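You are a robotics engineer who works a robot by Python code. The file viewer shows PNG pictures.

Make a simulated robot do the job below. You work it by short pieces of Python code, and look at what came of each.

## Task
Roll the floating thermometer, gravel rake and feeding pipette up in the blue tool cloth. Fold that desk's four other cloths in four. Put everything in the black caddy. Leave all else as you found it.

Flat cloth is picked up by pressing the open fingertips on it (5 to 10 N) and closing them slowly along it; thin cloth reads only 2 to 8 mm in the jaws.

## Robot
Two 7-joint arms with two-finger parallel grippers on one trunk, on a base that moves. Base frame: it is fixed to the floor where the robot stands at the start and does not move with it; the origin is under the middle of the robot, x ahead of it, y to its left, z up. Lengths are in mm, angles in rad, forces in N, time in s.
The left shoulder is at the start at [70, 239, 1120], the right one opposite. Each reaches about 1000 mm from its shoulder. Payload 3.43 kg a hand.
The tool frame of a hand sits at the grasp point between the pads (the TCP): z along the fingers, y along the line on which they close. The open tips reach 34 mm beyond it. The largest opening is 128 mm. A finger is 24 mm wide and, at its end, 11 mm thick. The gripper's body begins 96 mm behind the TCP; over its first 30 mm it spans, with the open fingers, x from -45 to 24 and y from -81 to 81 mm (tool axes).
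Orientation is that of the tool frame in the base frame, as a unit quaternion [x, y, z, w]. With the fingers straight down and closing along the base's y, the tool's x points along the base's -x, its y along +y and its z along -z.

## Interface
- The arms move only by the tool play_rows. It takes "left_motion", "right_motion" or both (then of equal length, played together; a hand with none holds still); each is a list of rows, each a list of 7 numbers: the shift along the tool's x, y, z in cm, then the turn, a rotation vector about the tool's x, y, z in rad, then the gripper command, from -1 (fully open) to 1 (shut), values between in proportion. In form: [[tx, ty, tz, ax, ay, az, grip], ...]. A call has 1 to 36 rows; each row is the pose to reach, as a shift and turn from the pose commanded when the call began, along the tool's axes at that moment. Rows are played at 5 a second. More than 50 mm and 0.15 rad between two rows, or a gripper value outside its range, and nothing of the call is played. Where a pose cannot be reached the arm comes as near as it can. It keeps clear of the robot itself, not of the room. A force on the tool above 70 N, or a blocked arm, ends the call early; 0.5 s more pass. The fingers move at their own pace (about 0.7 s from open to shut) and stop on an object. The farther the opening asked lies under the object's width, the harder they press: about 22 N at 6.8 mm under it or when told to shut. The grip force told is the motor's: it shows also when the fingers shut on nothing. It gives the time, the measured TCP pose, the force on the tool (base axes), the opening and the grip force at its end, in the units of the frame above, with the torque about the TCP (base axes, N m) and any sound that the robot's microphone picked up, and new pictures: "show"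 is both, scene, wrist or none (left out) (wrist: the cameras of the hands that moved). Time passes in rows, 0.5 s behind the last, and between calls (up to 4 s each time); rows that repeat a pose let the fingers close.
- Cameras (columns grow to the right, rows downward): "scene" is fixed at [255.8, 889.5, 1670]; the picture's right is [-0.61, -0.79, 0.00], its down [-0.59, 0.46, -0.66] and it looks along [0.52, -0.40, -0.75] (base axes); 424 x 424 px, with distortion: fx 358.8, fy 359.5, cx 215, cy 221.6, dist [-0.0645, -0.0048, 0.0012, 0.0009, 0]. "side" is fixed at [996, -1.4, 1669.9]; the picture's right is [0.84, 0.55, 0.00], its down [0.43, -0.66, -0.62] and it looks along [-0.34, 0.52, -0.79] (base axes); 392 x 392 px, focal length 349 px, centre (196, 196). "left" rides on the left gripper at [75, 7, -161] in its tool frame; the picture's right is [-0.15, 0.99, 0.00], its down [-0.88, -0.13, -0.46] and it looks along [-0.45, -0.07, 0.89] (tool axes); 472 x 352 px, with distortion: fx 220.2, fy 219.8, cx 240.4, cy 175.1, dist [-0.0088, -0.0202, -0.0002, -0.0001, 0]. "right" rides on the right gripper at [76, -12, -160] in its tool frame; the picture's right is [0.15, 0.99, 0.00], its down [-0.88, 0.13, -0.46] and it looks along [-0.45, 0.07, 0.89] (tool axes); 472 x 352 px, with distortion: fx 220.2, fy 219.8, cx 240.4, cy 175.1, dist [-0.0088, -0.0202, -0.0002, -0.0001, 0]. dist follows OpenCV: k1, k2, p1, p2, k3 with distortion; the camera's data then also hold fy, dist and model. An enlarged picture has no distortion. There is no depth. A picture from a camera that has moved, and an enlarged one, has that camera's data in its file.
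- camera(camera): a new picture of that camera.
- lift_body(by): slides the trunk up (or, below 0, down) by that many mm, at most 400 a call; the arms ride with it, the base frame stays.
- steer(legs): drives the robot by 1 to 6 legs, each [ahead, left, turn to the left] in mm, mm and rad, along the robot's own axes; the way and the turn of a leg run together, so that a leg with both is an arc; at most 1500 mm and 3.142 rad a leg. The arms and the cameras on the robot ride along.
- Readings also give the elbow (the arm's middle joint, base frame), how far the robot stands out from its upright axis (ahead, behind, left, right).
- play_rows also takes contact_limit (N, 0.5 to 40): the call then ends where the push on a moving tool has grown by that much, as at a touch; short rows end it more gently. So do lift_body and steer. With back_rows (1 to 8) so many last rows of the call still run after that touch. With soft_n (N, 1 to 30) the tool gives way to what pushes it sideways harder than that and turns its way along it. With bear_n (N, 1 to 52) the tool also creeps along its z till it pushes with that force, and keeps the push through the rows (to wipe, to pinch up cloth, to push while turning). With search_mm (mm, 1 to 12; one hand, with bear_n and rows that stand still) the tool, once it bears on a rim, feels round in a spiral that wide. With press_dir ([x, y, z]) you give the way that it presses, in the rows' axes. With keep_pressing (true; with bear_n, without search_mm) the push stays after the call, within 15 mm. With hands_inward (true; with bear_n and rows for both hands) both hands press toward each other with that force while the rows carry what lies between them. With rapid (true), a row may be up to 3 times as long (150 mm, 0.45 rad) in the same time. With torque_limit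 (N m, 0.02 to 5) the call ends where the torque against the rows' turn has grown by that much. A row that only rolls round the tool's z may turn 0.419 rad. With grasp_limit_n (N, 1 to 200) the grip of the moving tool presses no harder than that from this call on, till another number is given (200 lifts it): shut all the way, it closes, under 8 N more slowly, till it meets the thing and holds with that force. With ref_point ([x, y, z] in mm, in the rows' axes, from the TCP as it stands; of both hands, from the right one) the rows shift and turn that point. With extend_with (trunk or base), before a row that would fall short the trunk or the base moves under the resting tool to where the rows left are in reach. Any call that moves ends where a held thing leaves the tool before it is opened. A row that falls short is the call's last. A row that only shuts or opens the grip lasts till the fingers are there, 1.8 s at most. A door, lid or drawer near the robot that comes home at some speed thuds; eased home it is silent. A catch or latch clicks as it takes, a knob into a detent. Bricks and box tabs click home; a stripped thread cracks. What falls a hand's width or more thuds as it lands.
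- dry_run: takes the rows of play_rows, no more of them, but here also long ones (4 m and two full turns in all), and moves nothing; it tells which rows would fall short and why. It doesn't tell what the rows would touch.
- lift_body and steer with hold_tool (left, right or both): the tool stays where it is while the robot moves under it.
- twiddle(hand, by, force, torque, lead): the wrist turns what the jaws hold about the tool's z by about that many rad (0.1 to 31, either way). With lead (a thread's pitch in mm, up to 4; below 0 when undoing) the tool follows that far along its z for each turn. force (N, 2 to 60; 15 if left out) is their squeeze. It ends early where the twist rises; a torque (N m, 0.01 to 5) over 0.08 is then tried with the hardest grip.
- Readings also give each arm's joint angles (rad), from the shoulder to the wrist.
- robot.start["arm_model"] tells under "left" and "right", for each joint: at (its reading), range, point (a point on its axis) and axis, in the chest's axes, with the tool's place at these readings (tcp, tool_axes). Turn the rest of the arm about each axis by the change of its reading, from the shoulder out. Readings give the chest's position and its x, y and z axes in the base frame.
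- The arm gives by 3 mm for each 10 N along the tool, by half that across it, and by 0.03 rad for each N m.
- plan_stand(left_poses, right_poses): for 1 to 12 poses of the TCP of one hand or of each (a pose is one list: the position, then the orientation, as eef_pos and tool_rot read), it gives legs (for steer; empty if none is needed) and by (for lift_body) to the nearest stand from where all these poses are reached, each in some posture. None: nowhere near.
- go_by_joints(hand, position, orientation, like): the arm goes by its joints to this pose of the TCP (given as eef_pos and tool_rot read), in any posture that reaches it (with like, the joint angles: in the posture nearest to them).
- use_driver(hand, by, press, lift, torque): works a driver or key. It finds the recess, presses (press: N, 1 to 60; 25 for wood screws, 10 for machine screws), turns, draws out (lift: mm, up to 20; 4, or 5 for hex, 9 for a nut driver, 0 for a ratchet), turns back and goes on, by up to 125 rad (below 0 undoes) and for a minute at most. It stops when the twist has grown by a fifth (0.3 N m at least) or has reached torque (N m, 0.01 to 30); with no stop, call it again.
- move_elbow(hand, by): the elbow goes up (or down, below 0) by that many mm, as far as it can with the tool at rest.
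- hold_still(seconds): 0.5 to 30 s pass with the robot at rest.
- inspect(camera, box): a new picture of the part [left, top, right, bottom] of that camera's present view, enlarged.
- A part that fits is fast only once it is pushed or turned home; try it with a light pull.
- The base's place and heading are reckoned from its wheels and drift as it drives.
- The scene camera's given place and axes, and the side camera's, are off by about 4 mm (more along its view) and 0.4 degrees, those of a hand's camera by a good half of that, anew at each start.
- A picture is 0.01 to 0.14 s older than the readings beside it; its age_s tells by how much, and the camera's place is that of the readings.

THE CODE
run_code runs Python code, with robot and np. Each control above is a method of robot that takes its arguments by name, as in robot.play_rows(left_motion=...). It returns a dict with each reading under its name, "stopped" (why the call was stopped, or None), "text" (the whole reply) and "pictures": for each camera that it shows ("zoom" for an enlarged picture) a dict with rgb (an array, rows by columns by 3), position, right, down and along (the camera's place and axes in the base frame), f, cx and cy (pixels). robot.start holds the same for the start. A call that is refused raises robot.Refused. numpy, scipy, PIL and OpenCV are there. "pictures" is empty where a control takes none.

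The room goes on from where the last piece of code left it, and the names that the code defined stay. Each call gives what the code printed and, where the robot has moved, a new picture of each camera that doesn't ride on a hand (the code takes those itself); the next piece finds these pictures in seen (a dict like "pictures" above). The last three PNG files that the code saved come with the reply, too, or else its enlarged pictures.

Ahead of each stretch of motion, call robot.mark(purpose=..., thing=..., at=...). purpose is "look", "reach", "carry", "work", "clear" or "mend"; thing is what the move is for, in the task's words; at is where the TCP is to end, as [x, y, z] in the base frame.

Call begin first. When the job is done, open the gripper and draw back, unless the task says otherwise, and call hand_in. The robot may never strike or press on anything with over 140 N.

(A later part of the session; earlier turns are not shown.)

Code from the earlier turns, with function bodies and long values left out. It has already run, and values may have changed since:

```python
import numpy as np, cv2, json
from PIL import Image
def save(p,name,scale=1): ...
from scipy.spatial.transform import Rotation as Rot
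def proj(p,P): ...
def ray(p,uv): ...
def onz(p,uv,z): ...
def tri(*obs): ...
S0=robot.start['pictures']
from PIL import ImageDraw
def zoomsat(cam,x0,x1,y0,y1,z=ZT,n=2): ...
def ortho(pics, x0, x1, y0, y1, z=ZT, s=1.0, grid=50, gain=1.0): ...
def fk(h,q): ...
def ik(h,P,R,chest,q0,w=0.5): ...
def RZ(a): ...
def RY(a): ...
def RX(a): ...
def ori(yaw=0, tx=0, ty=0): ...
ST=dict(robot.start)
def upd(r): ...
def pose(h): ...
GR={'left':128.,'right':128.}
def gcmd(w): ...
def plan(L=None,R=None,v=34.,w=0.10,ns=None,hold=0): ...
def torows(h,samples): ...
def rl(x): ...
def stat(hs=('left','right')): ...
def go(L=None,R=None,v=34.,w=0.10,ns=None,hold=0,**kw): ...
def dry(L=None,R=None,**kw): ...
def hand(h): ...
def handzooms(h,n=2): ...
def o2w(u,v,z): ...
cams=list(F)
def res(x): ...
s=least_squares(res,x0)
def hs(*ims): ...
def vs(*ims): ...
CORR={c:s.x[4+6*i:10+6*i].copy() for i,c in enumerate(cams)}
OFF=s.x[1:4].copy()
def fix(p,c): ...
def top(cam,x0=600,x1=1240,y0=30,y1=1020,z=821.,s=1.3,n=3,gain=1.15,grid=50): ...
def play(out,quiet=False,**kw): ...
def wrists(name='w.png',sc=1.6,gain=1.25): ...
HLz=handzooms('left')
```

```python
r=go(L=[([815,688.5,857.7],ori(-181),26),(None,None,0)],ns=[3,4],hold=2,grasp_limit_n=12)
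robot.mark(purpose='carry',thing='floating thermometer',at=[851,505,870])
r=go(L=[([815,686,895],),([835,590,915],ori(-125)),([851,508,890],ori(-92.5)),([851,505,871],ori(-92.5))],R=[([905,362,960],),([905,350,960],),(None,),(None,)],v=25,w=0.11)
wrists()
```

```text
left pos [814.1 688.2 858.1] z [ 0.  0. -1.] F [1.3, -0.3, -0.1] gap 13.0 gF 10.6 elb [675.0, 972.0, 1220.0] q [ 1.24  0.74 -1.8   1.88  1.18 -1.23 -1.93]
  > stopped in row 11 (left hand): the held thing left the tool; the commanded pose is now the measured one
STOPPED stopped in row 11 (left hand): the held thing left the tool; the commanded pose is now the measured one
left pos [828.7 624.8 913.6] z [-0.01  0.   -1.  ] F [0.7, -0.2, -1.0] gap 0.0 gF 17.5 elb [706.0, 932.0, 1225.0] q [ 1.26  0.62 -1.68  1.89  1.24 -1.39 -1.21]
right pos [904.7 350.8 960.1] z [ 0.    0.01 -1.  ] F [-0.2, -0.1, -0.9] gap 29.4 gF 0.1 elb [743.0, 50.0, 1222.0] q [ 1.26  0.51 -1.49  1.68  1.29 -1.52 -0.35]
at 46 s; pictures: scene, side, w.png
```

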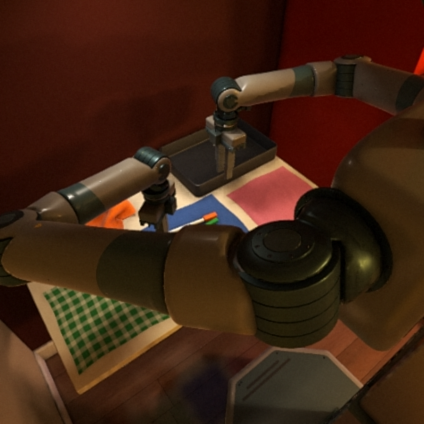

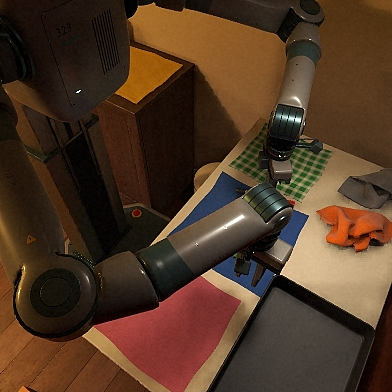

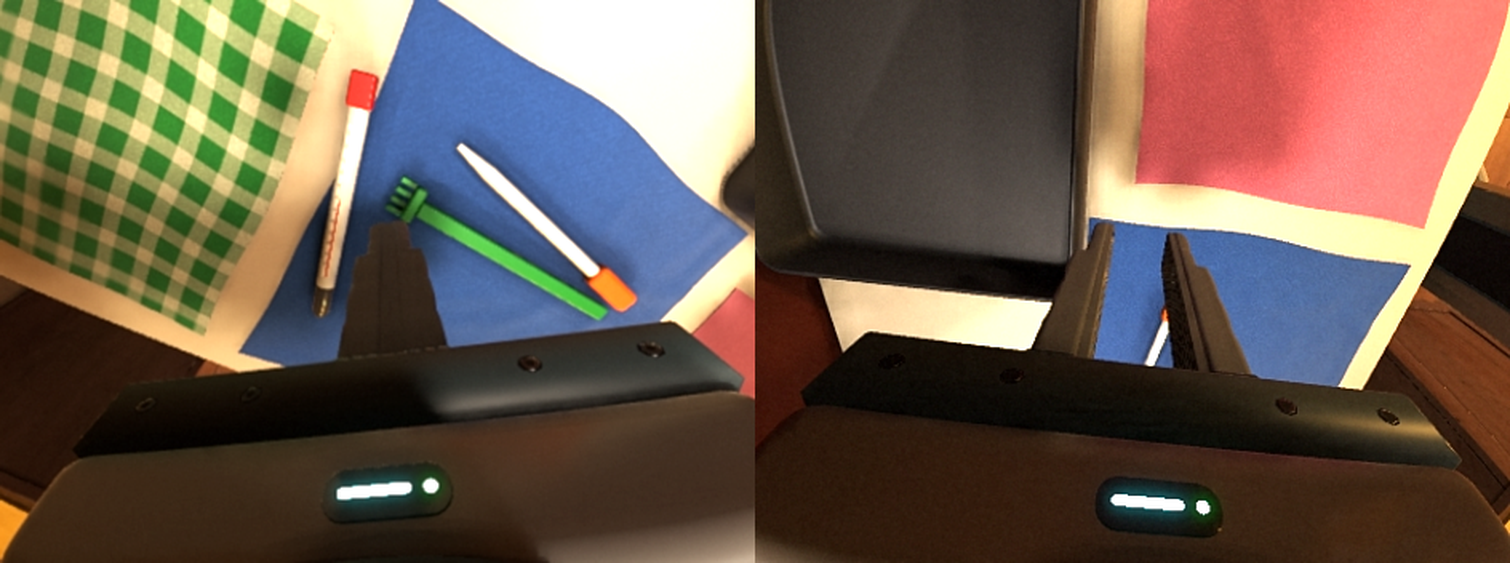

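```python
print(ST['text'])
HLz=handzooms('left'); ortho(HLz,680,980,400,800,828,3).save('a.png')
```

```text
clock: 45.9
left_eef_pos: [828.7, 624.8, 913.6]
left_tool_rot: [0.951, 0.311, -0.002, -0.002]
left_ft_force: [0.7, -0.2, -1.0]
left_moment: [0.14, 0.07, -0.02]
left_finger_gap: 0.0
left_grasp_force: 17.5
left_joint angles: [1.265, 0.623, -1.676, 1.89, 1.241, -1.389, -1.213]
left_elbow: [706.0, 932.0, 1225.0]
right_eef_pos: [904.7, 350.8, 960.1]
right_tool_rot: [-0.693, 0.721, 0.002, 0.002]
right_ft_force: [-0.2, -0.1, -0.9]
right_moment: [0.01, -0.03, -0.02]
right_finger_gap: 29.4
right_grasp_force: 0.1
right_joint angles: [1.262, 0.508, -1.491, 1.679, 1.293, -1.522, -0.351]
right_elbow: [743.0, 50.0, 1222.0]
left joints allow a turn about the tool's z of: [1.745, -4.538]
right joints allow a turn about the tool's z of: [3.491, -2.618]
trunk travel left (down, up): [-818.0, 122.0]
robot x, y, heading: [298.8, 461.3, 0.017]
stands out: [680.0, 300.0, 540.0, 490.0]
chest position: [300.0, 463.3, 1337.6]
chest axes: [[0.9999, 0.0149, -0.0043], [-0.0149, 0.9999, -0.0005], [0.0043, 0.0006, 1.0]]
stopped in row 11 (left hand): the held thing left the tool; the commanded pose is now the measured one
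at 46 s; pictures: a.png
```

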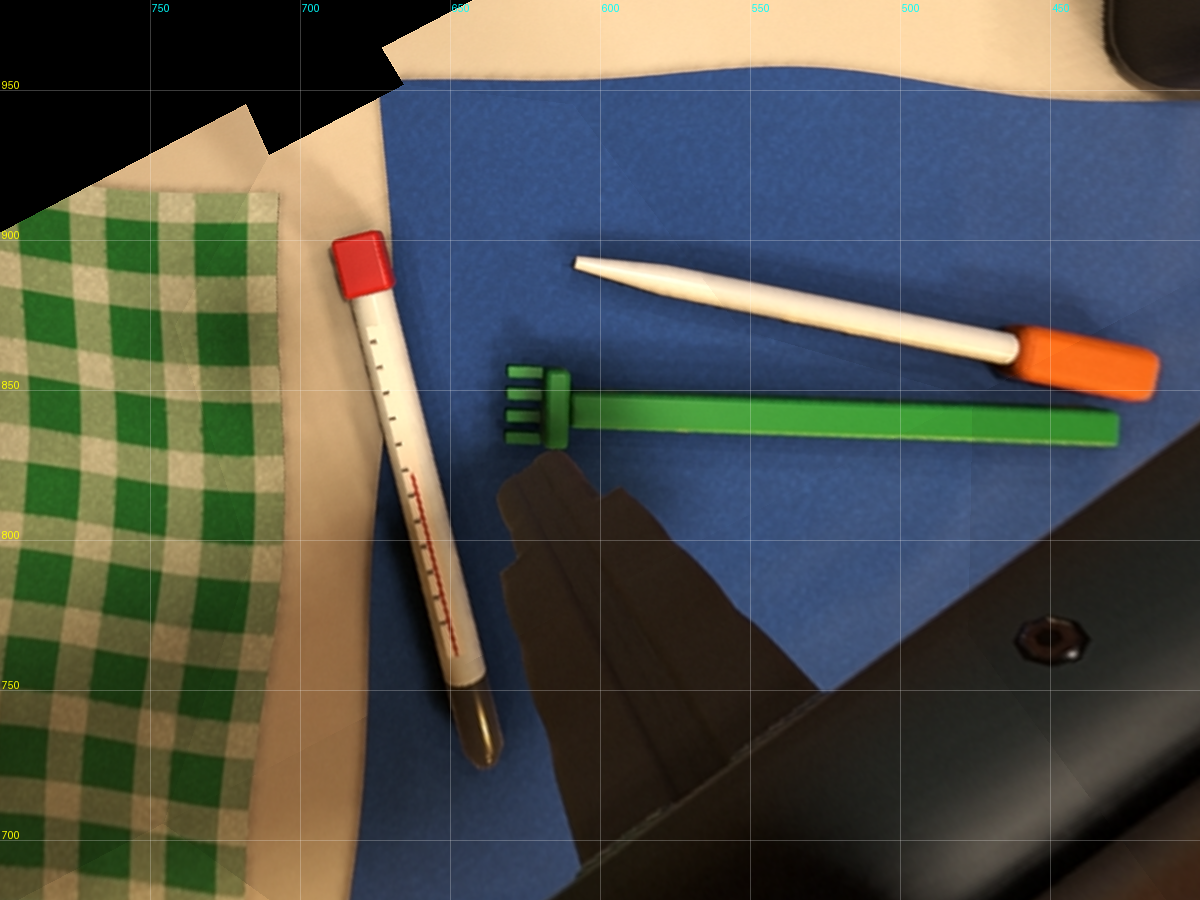

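```python
robot.mark(purpose='mend',thing='floating thermometer',at=[806,658,856])
r=go(L=[([808,656,885],ori(-166.3),26),([806,658,862],None,26)],v=16,quiet=True,grasp_limit_n=200)
r=go(L=[([806,658,855.9],None,24),(None,None,0)],ns=[2,3],hold=1)
robot.mark(purpose='carry',thing='floating thermometer',at=[851,505,870])
r=go(L=[([806,658,882],)],v=12)
wrists()
```

```text
left pos [805.5 657.7 856.5] z [ 0.01  0.   -1.  ] F [1.1, -0.2, -0.6] gap 13.0 gF 19.7 elb [682.0, 955.0, 1205.0] q [ 1.2   0.69 -1.76  1.9   1.14 -1.28 -1.61]
left pos [806.3 658.5 881.2] z [ 0.01 -0.   -1.  ] F [1.2, -0.3, -1.0] gap 13.0 gF 19.7 elb [686.0, 959.0, 1222.0] q [ 1.25  0.7  -1.76  1.94  1.18 -1.3  -1.6 ]
at 51 s; pictures: scene, side, w.png
```

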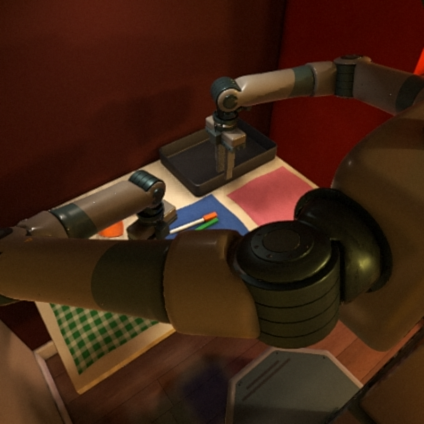

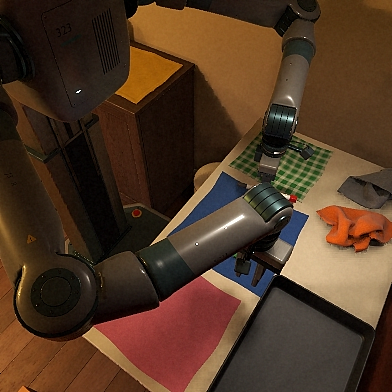

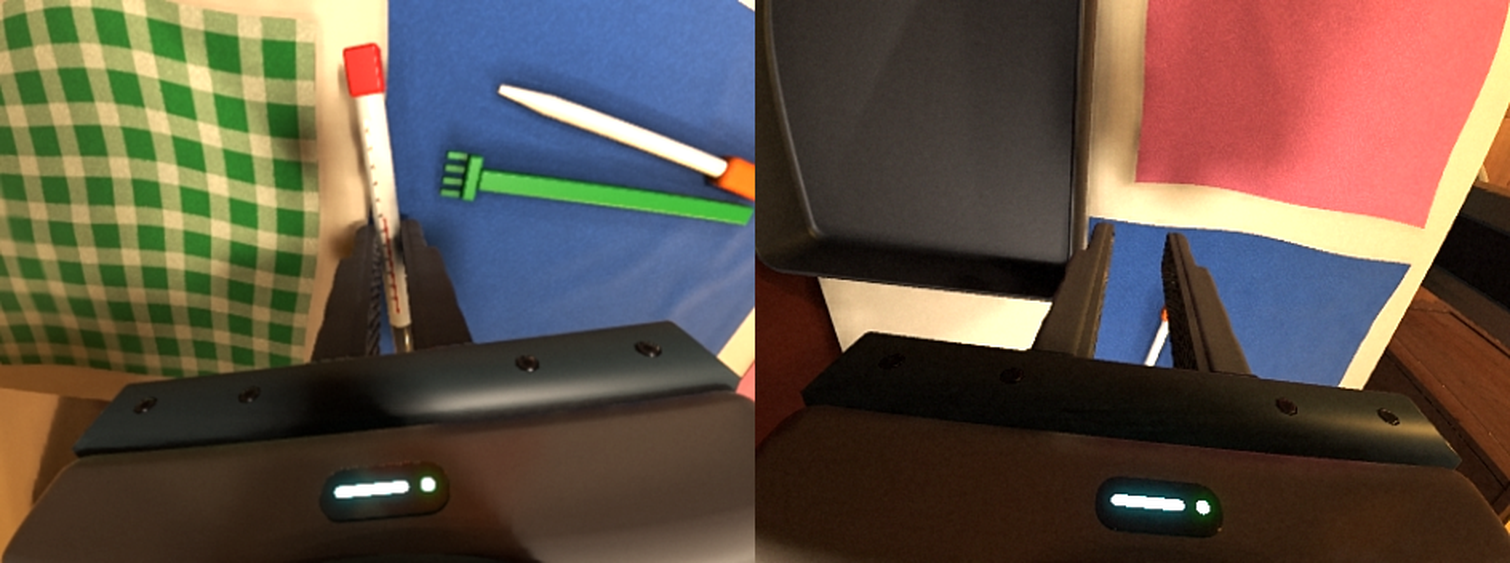

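```python
r=go(L=[([825,580,889],ori(-130)),([851,508,885],ori(-92.5)),([851.5,505,870],ori(-92.5))],v=20,w=0.09)
if not r['stopped']:
    r=go(L=[(None,None,20),([857,505,872],None,66)],ns=[2,3],hold=1)
wrists()
HLz=handzooms('left'); ortho(HLz,780,980,400,700,830,3.5).save('a.png')
```

```text
left pos [850.7 504.1 870.5] z [-0. -0. -1.] F [-0.3, 0.0, 2.4] gap 13.0 gF 19.8 elb [734.0, 820.0, 1160.0] q [ 1.13  0.34 -1.57  1.65  1.14 -1.46 -0.3 ]
left pos [857.2 505.2 871. ] z [-0.  0. -1.] F [-0.1, -0.1, -0.3] gap 66.3 gF 0.1 elb [735.0, 818.0, 1161.0] q [ 1.13  0.33 -1.57  1.62  1.14 -1.46 -0.32]
at 57 s; pictures: scene, side, w.png, a.png
```

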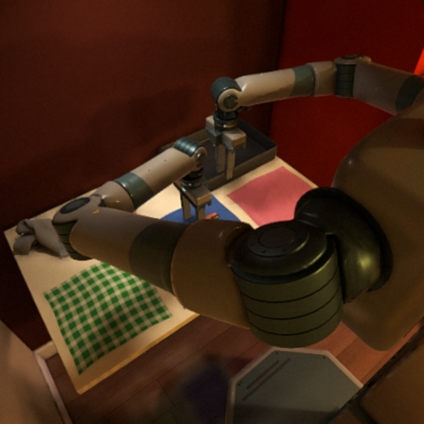

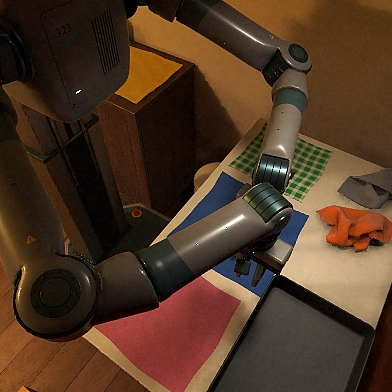

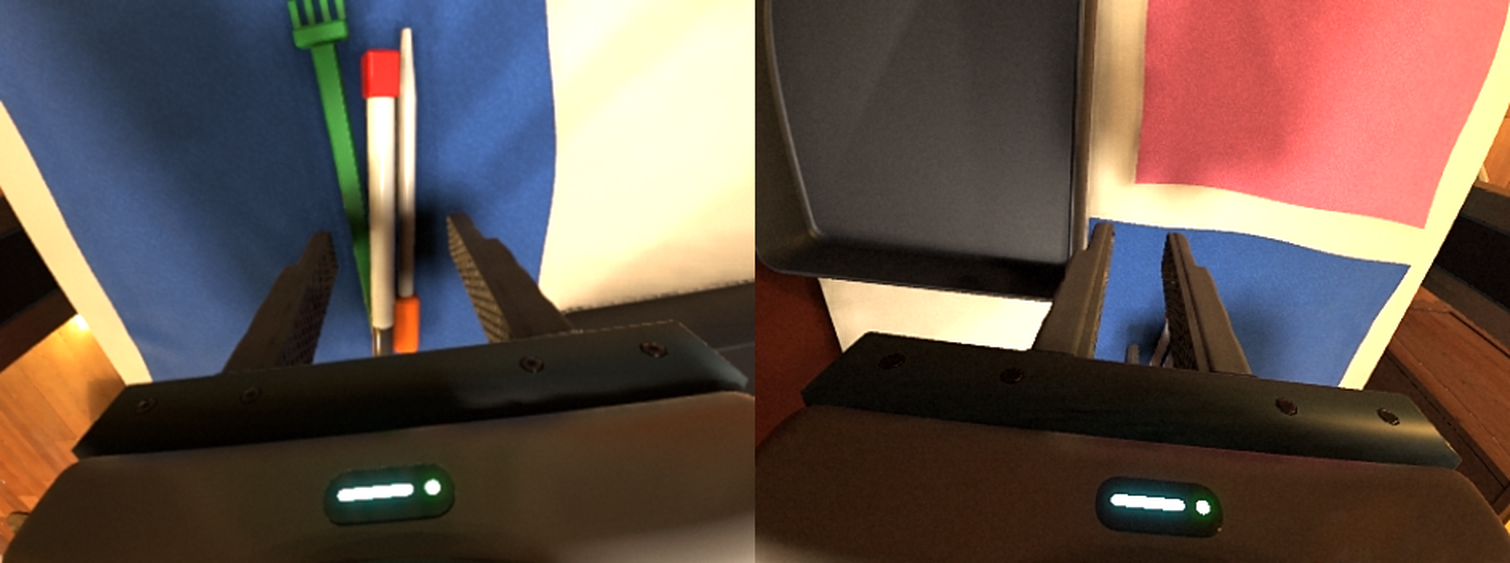

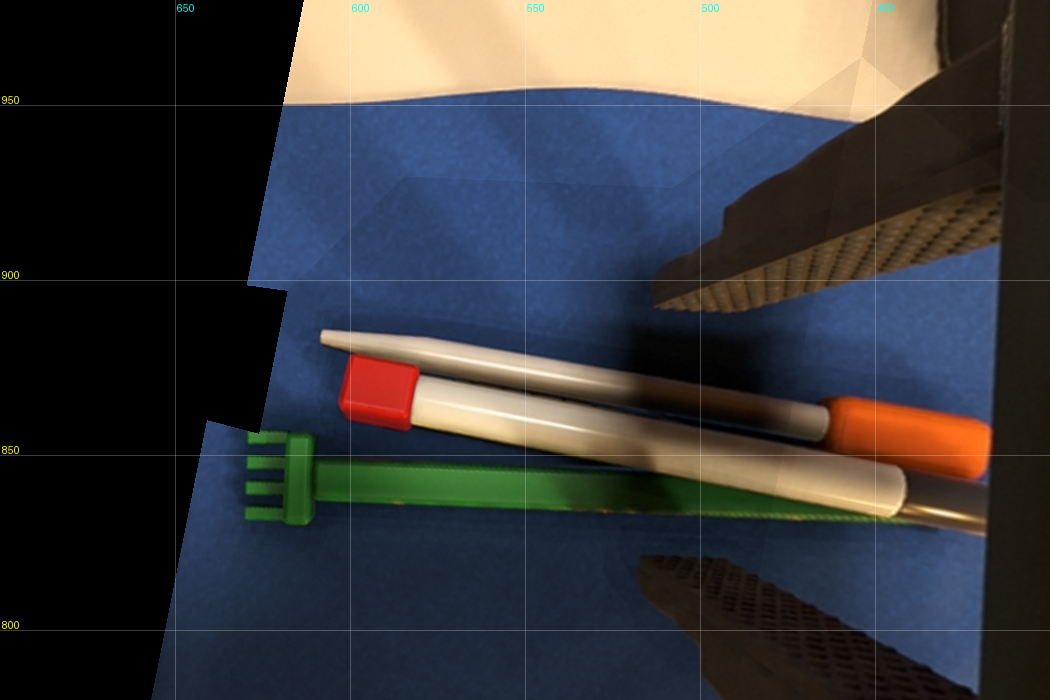

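```python
robot.mark(purpose='work',thing='thermometer, rake and pipette on the blue tool cloth',at=[852,545,858.5])
r=go(L=[([857,542,864],None,62),([857,545,858.3],None,58),([850.5,545,858.3],None,28)],ns=[3,2,5],hold=2,grasp_limit_n=12)
HLz=handzooms('left'); ortho(HLz,780,980,400,700,830,3.5).save('a.png')
```

```text
left pos [850.4 546.1 858.3] z [-0.01  0.   -1.  ] F [0.2, 0.0, -0.8] gap 28.5 gF 0.6 elb [720.0, 853.0, 1157.0] q [ 1.11  0.42 -1.57  1.67  1.13 -1.44 -0.35]
at 62 s; pictures: scene, side, a.png
```

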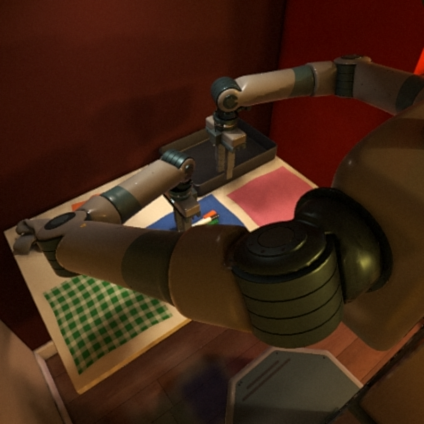

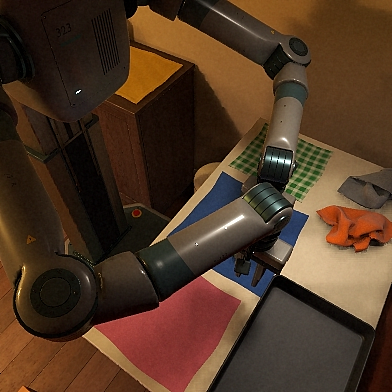

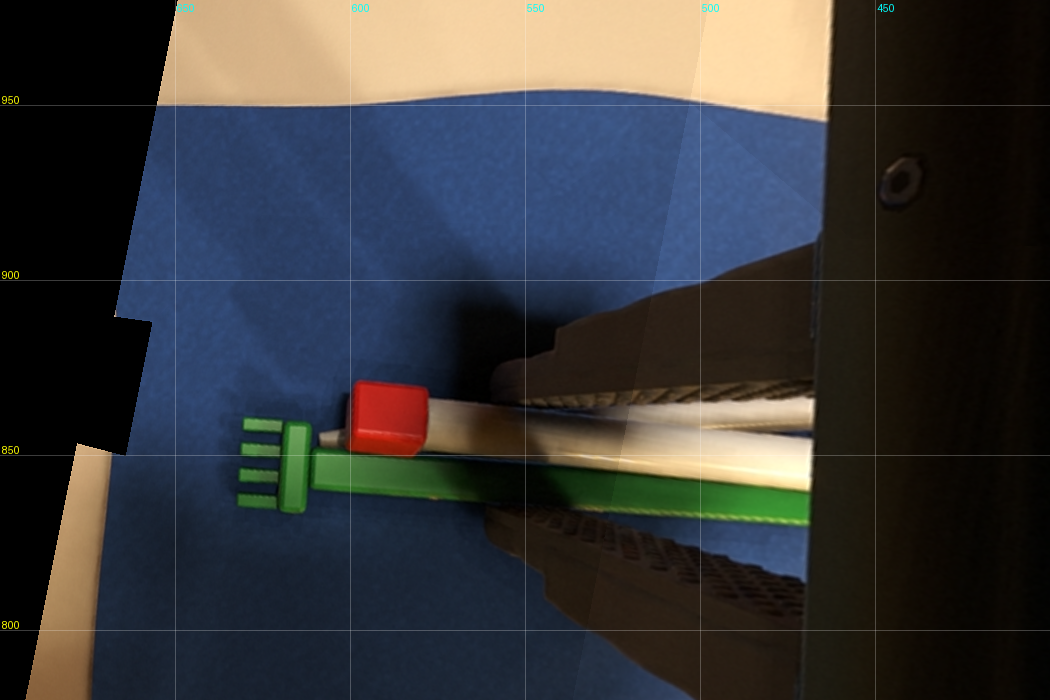

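```python
robot.mark(purpose='reach',thing='blue tool cloth, far edge',at=[928,597,856])
r=go(L=[(None,None,36),([851,547,895],None,36),([915,592,895],ori(-91),30),([929,598,859],ori(-91),30)],
     R=[(None,),([908,370,955],),([921,445,905],ori(89),30),([924,456,859],ori(89),30)],ns=[1,2,0,0],v=22,grasp_limit_n=200)
wrists()
def pinch(hands,shift={},force=7,n=8,pre=3,hold=2):
    out={}
    for h in hands:
        p,R=pose(h); g=GR[h]; d=np.array(shift.get(h,(0,0,0)),float)
        out[h]=[(p,R,g)]*pre+[(p+d*(i+1)/n,R,g*(1-(i+1)/n)) for i in range(n)]+[(p+d,R,0.)]*hold
    return play(out,bear_n=force)
HLz=handzooms('left'); HRz=handzooms('right'); hs(ortho(HLz,800,1000,520,720,821,3),ortho(HRz,800,1000,340,540,821,3)).save('a.png')
```

```text
left pos [929.  598.1 859.2] z [ 0.  0. -1.] F [-0.3, -0.2, 0.1] gap 29.4 gF 0.1 elb [725.0, 860.0, 1173.0] q [ 1.14  0.44 -1.53  1.44  1.2  -1.38 -0.57]
right pos [924.3 457.2 858.6] z [ 0. -0. -1.] F [-0.4, -0.2, 0.3] gap 29.4 gF 0.0 elb [758.0, 168.0, 1167.0] q [ 1.16  0.22 -1.56  1.33  1.19 -1.4  -0.4 ]
at 66 s; pictures: scene, side, w.png, a.png
```

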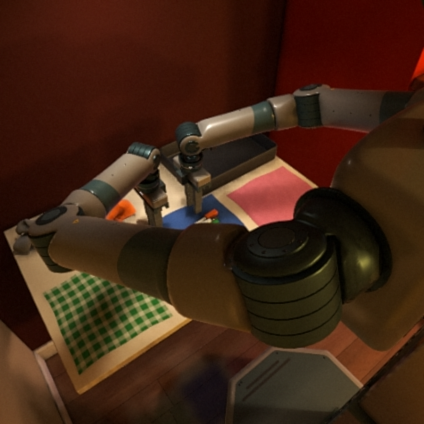

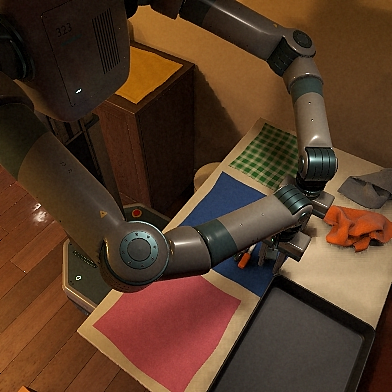

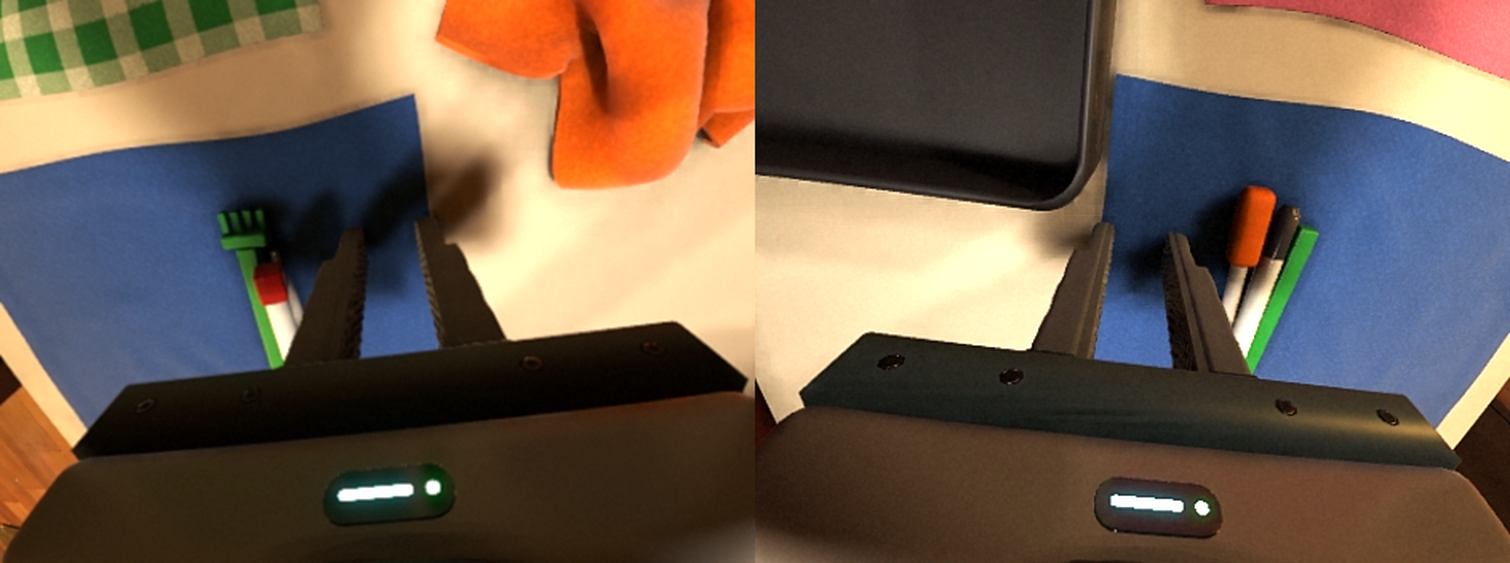

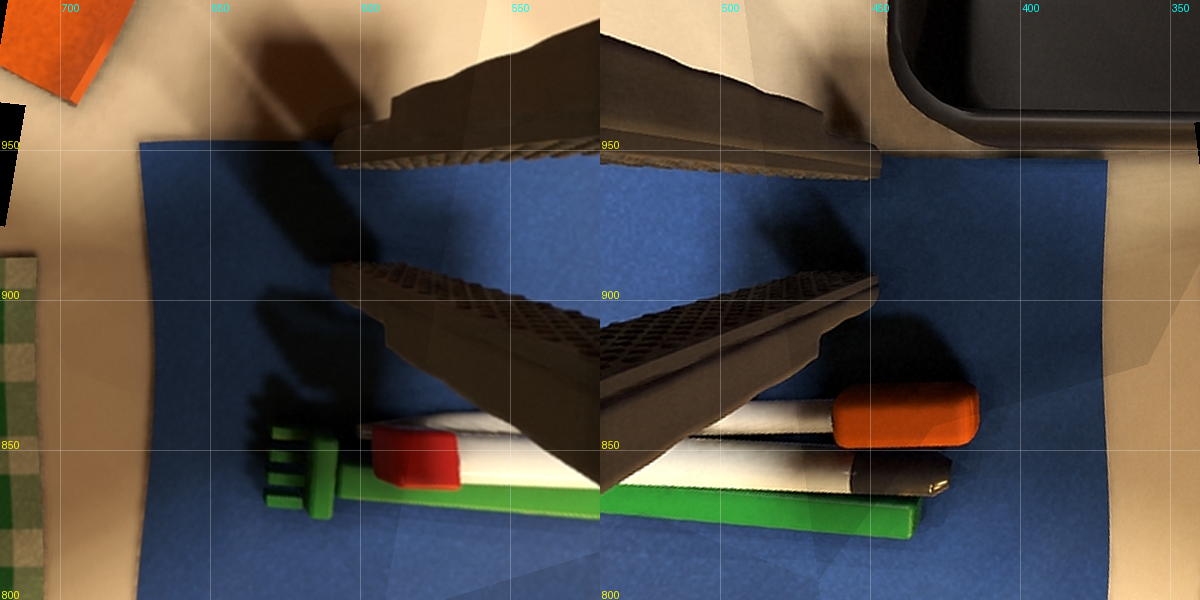

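```python
r=pinch(['left','right'],shift={'left':(-12,0,0),'right':(-12,0,0)})
pl,_=pose('left'); pr,_=pose('right')
robot.mark(purpose='work',thing='blue tool cloth, fold the far edge over the tools',at=[830,598,880])
r=go(L=[([908,598,878],)],R=[([903,457,878],)],v=10)
wrists()
```

```text
left pos [918.8 597.2 855.4] z [ 0.01 -0.   -1.  ] F [2.2, -0.3, 7.9] gap 2.2 gF 10.2 elb [721.0, 865.0, 1169.0] q [ 1.13  0.45 -1.53  1.48  1.18 -1.38 -0.55]
right pos [912.9 457.6 855.7] z [ 0.01 -0.   -1.  ] F [2.0, 0.3, 7.3] gap 2.2 gF 22.4 elb [755.0, 163.0, 1163.0] q [ 1.14  0.23 -1.56  1.37  1.17 -1.4  -0.37]
left pos [906.4 598.2 874.6] z [-0. -0. -1.] F [0.0, -1.7, -0.9] gap 2.2 gF 10.2 elb [719.0, 876.0, 1177.0] q [ 1.15  0.48 -1.52  1.56  1.19 -1.42 -0.5 ]
right pos [903.  456.4 874.5] z [ 0.  0. -1.] F [-0.2, 1.6, -0.8] gap 2.2 gF 21.8 elb [757.0, 153.0, 1170.0] q [ 1.16  0.26 -1.55  1.44  1.18 -1.44 -0.33]
at 70 s; pictures: scene, side, w.png
```

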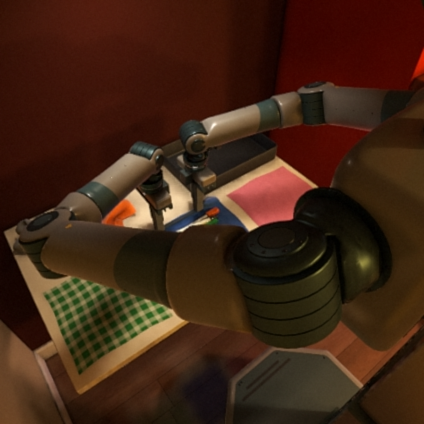

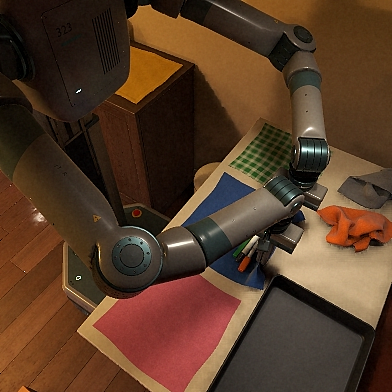

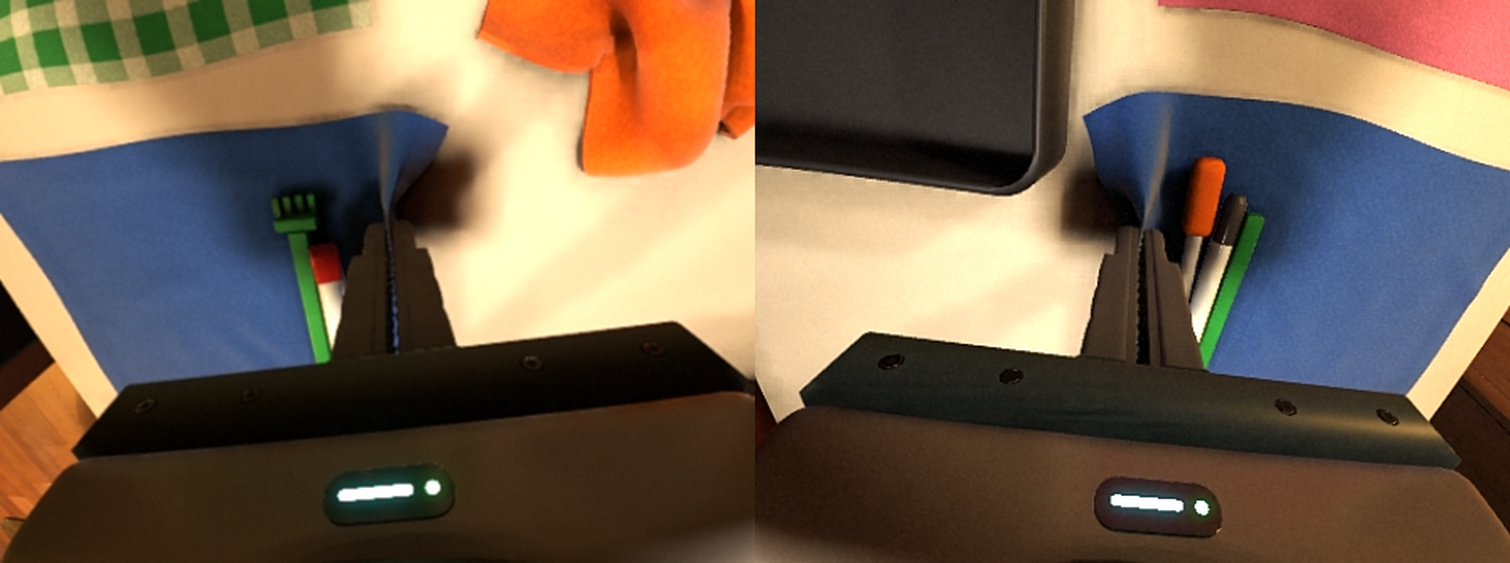

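```python
def tip(P,R,d=34.): return (np.array(P,float)-d*R[:,2],R)
def tipg(P,R,g,d=34.): return (np.array(P,float)-d*R[:,2],R,g)
YW=-2.
def oL(t): return RZ(YW)@ori(-90,t)
def oR(t): return RZ(YW)@ori(90,t)
L=[tip([888,597,856],oL(-15)),tip([864,597,864],oL(-35)),tip([840,598,860],oL(-55))]
R=[tip([883,458,853],oR(-15)),tip([860,458,860],oR(-35)),tip([836,459,856],oR(-55))]
dry(L,R,v=15,w=0.09)
r=go(L,R,v=15,w=0.09,grasp_limit_n=200)
wrists()
```

```text
dry 11 every row is in reach
left pos [812.1 599.2 879.3] z [ 0.82 -0.03 -0.57] F [0.0, 1.1, 1.7] gap 2.2 gF 10.0 elb [621.0, 935.0, 1087.0] q [ 0.83  0.63 -1.78  2.17 -0.26 -1.53  0.14]
right pos [807.8 459.1 875.6] z [ 0.82 -0.03 -0.57] F [-0.7, 0.2, -1.6] gap 2.2 gF 21.9 elb [716.0, 155.0, 1096.0] q [ 1.    0.24 -1.97  2.01 -0.05 -1.81  0.41]
at 74 s; pictures: scene, side, w.png
```

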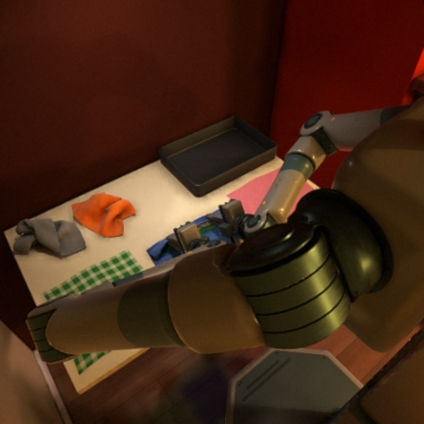

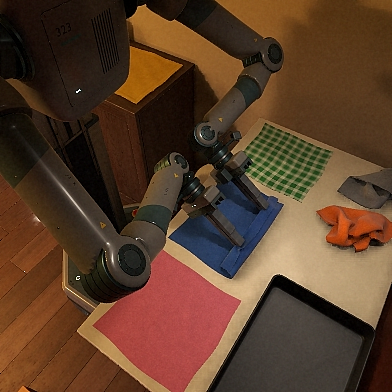

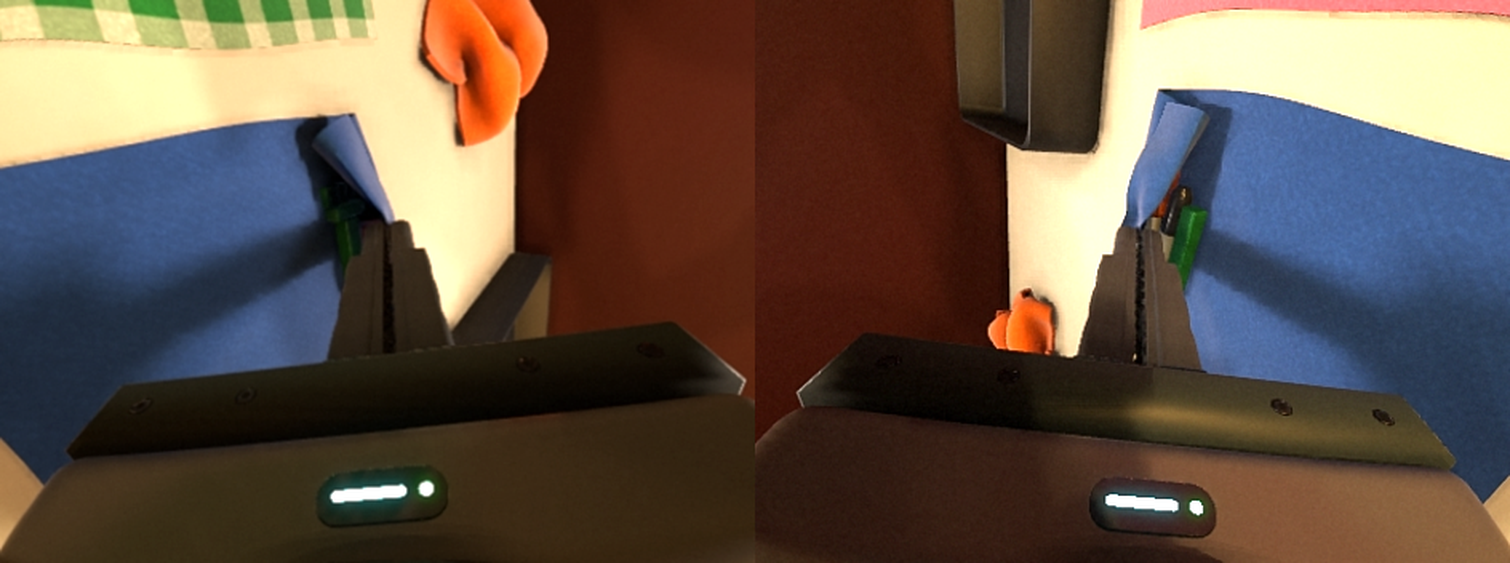

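```python
def zoom(cam,P,half):
    base=fix(S0[cam],cam) if cam in('scene','side') else hand(cam)
    u,v=proj(base,P)[0]; H,W_=base['rgb'].shape[:2]
    box=[int(max(0,u-half)),int(max(0,v-half)),int(min(W_,u+half)),int(min(H,v+half))]
    return fix(robot.inspect(camera=cam,box=box)['pictures']['zoom'],cam)
def show(pics,name='a.png',h=640,gain=1.4):
    ims=[Image.fromarray(np.clip(p['rgb']*gain,0,255).astype(np.uint8)) for p in pics]
    hs(*[i.resize((int(i.width*h/i.height),h),Image.LANCZOS) for i in ims]).save(name)
show([zoom('side',[850,500,835],55),zoom('side',[850,400,835],25)],'a.png',700)
show([zoom('left',[850,640,835],60),zoom('right',[850,410,835],60)],'b.png',560)
```

```text
at 74 s; pictures: a.png, b.png
```

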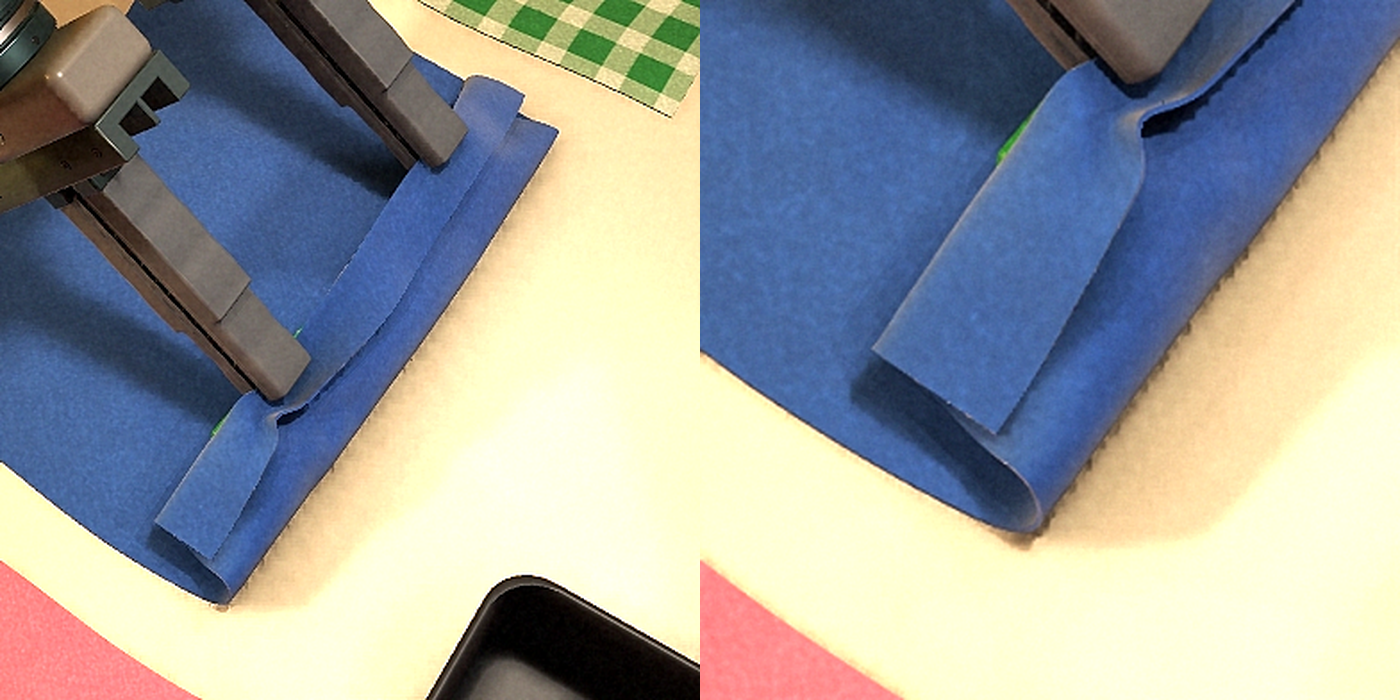

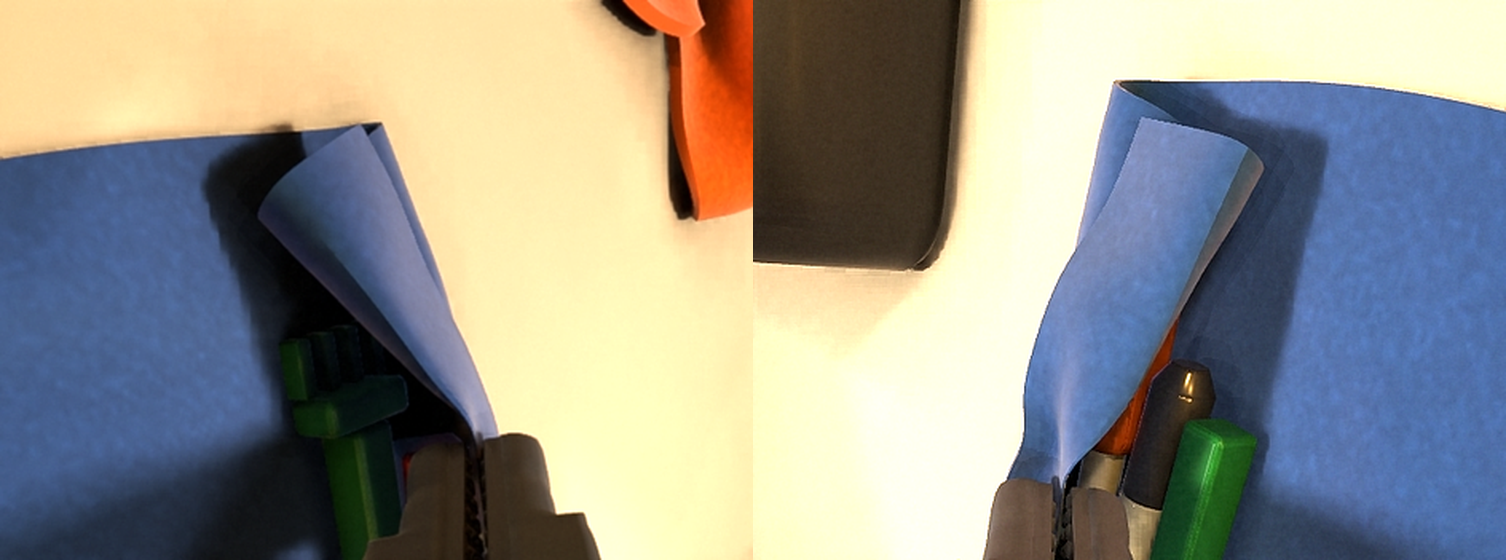

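```python
L=[tip([826,599,854],oL(-55)),tip([813,599,842],oL(-55))]
R=[tip([821,460,850],oR(-55)),tip([806,460,840],oR(-55))]
r=go(L,R,v=8)
show([zoom('side',[840,500,835],55),zoom('left',[840,640,835],70),zoom('right',[840,410,835],70)],'a.png',460)
```

```text
left pos [784.9 600.6 861.7] z [ 0.82 -0.03 -0.57] F [-0.1, 0.2, 1.6] gap 2.2 gF 10.5 elb [605.0, 936.0, 1073.0] q [ 0.77  0.64 -1.8   2.17 -0.33 -1.55  0.16]
right pos [777.9 460.4 859.2] z [ 0.82 -0.03 -0.57] F [-1.2, -0.5, -2.1] gap 2.2 gF 21.6 elb [705.0, 163.0, 1080.0] q [ 0.95  0.22 -2.02  2.01 -0.1  -1.85  0.44]
at 75 s; pictures: scene, side, a.png
```

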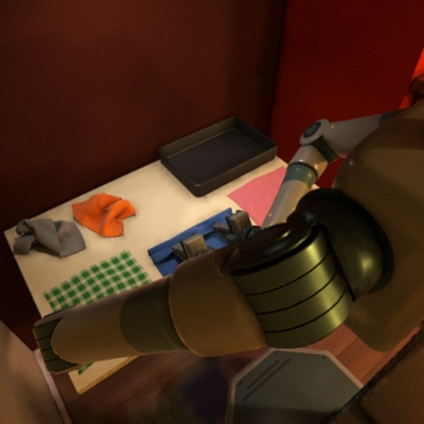

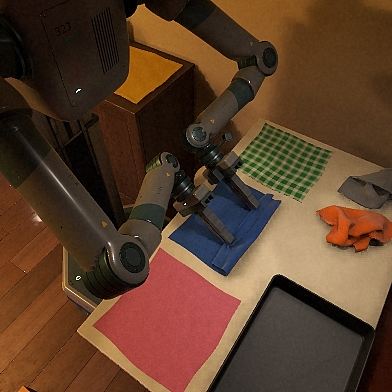

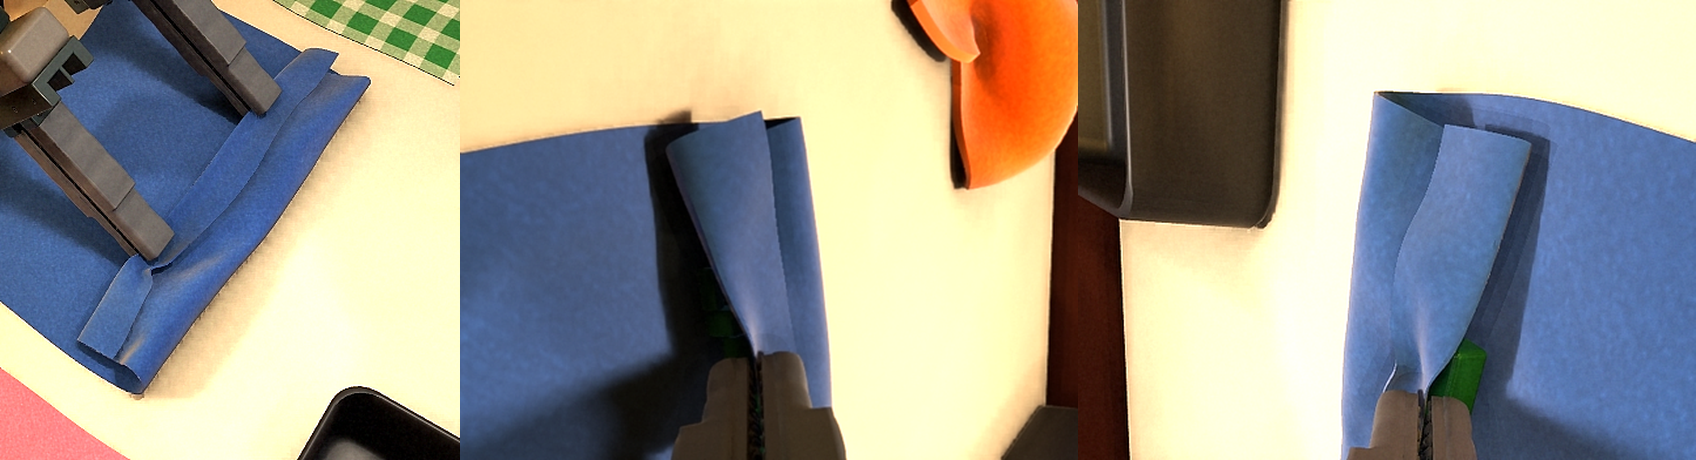

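```python
robot.mark(purpose='clear',thing='blue tool cloth',at=[760,598,900])
L=[tipg([815,599,848],oL(-55),22),tipg([780,598,872],oL(-45),30)]
R=[tipg([808,460,846],oR(-55),22),tipg([773,460,872],oR(-45),30)]
r=go(L,R,v=12,ns=[3,0],hold=1)
show([zoom('side',[830,500,835],55),zoom('left',[830,620,835],80),zoom('right',[830,430,835],80)],'a.png',520)
```

```text
left pos [755.7 598.4 896.2] z [ 0.7  -0.02 -0.71] F [-0.2, 1.2, 0.7] gap 30.1 gF 0.1 elb [621.0, 939.0, 1090.0] q [ 0.83  0.65 -1.74  2.34 -0.06 -1.66  0.09]
right pos [749.2 460.9 896.4] z [ 0.71 -0.03 -0.71] F [-1.1, -0.9, -2.0] gap 30.1 gF 0.0 elb [714.0, 157.0, 1092.0] q [ 0.98  0.24 -1.9   2.17  0.12 -1.92  0.39]
at 77 s; pictures: scene, side, a.png
```

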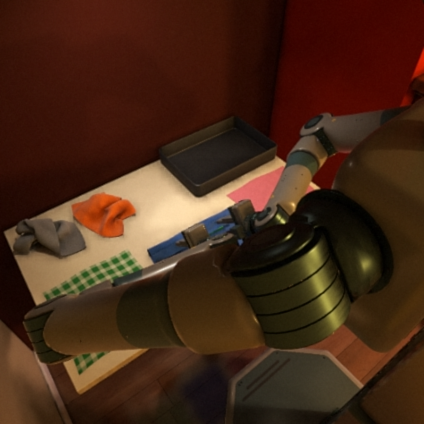

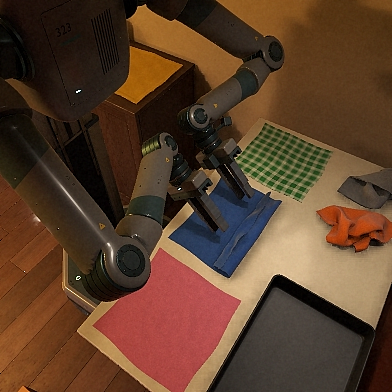

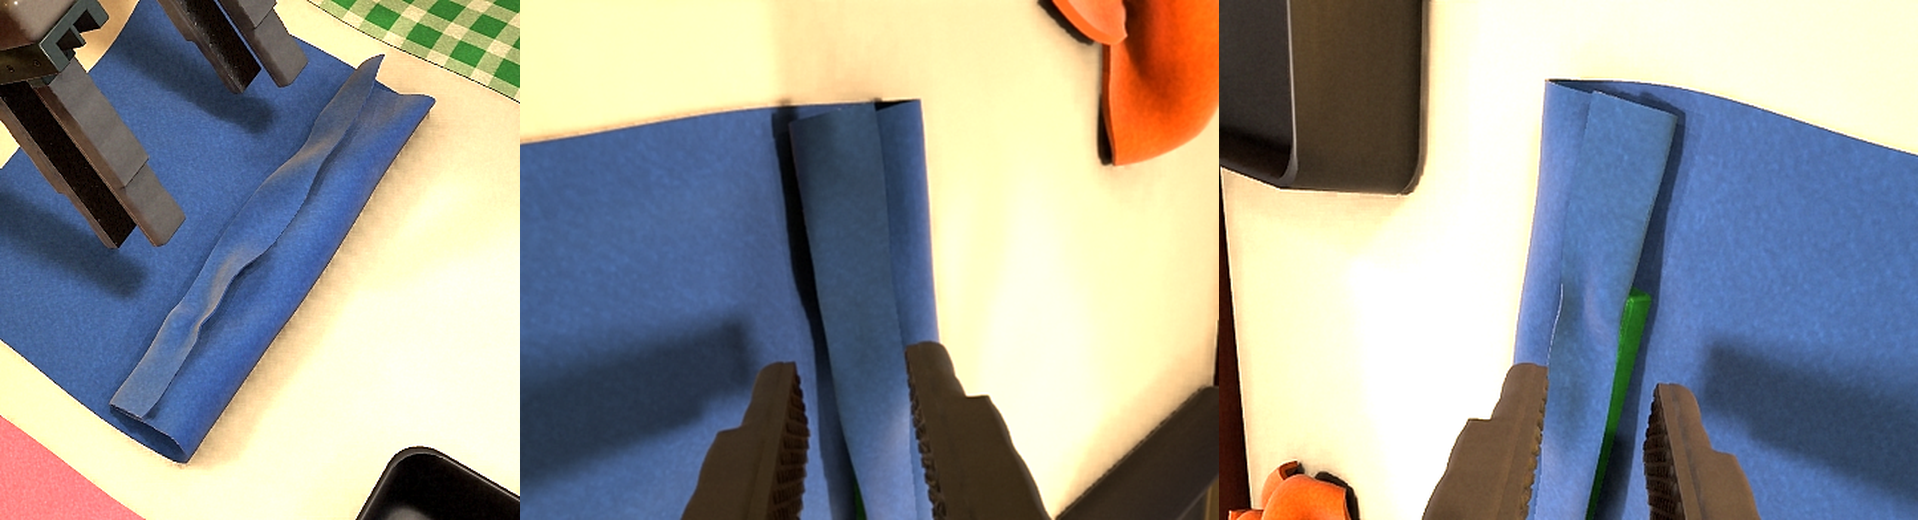

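```python
Zs=zoom('side',[830,520,835],60); Zl=zoom('left',[830,610,835],85); Zr=zoom('right',[830,440,835],85)
def gridimg(p,sc=2,step=50,gain=1.4):
    im=Image.fromarray(np.clip(p['rgb']*gain,0,255).astype(np.uint8)); im=im.resize((im.width*sc,im.height*sc),Image.LANCZOS); d=ImageDraw.Draw(im,'RGBA')
    for u in range(0,p['rgb'].shape[1],step): d.line([(u*sc,0),(u*sc,im.height)],fill=(255,255,255,50)); d.text((u*sc+2,2),str(u),fill=(255,0,0,255))
    for v in range(0,p['rgb'].shape[0],step): d.line([(0,v*sc),(im.width,v*sc)],fill=(255,255,255,50)); d.text((2,v*sc+2),str(v),fill=(255,0,0,255))
    return im
gridimg(Zs).save('a.png'); hs(gridimg(Zl),gridimg(Zr)).save('b.png')
top('side',620,920,340,720,z=835,s=2.5,n=2,gain=1.4).save('c.png')
```

```text
at 77 s; pictures: a.png, b.png, c.png
```

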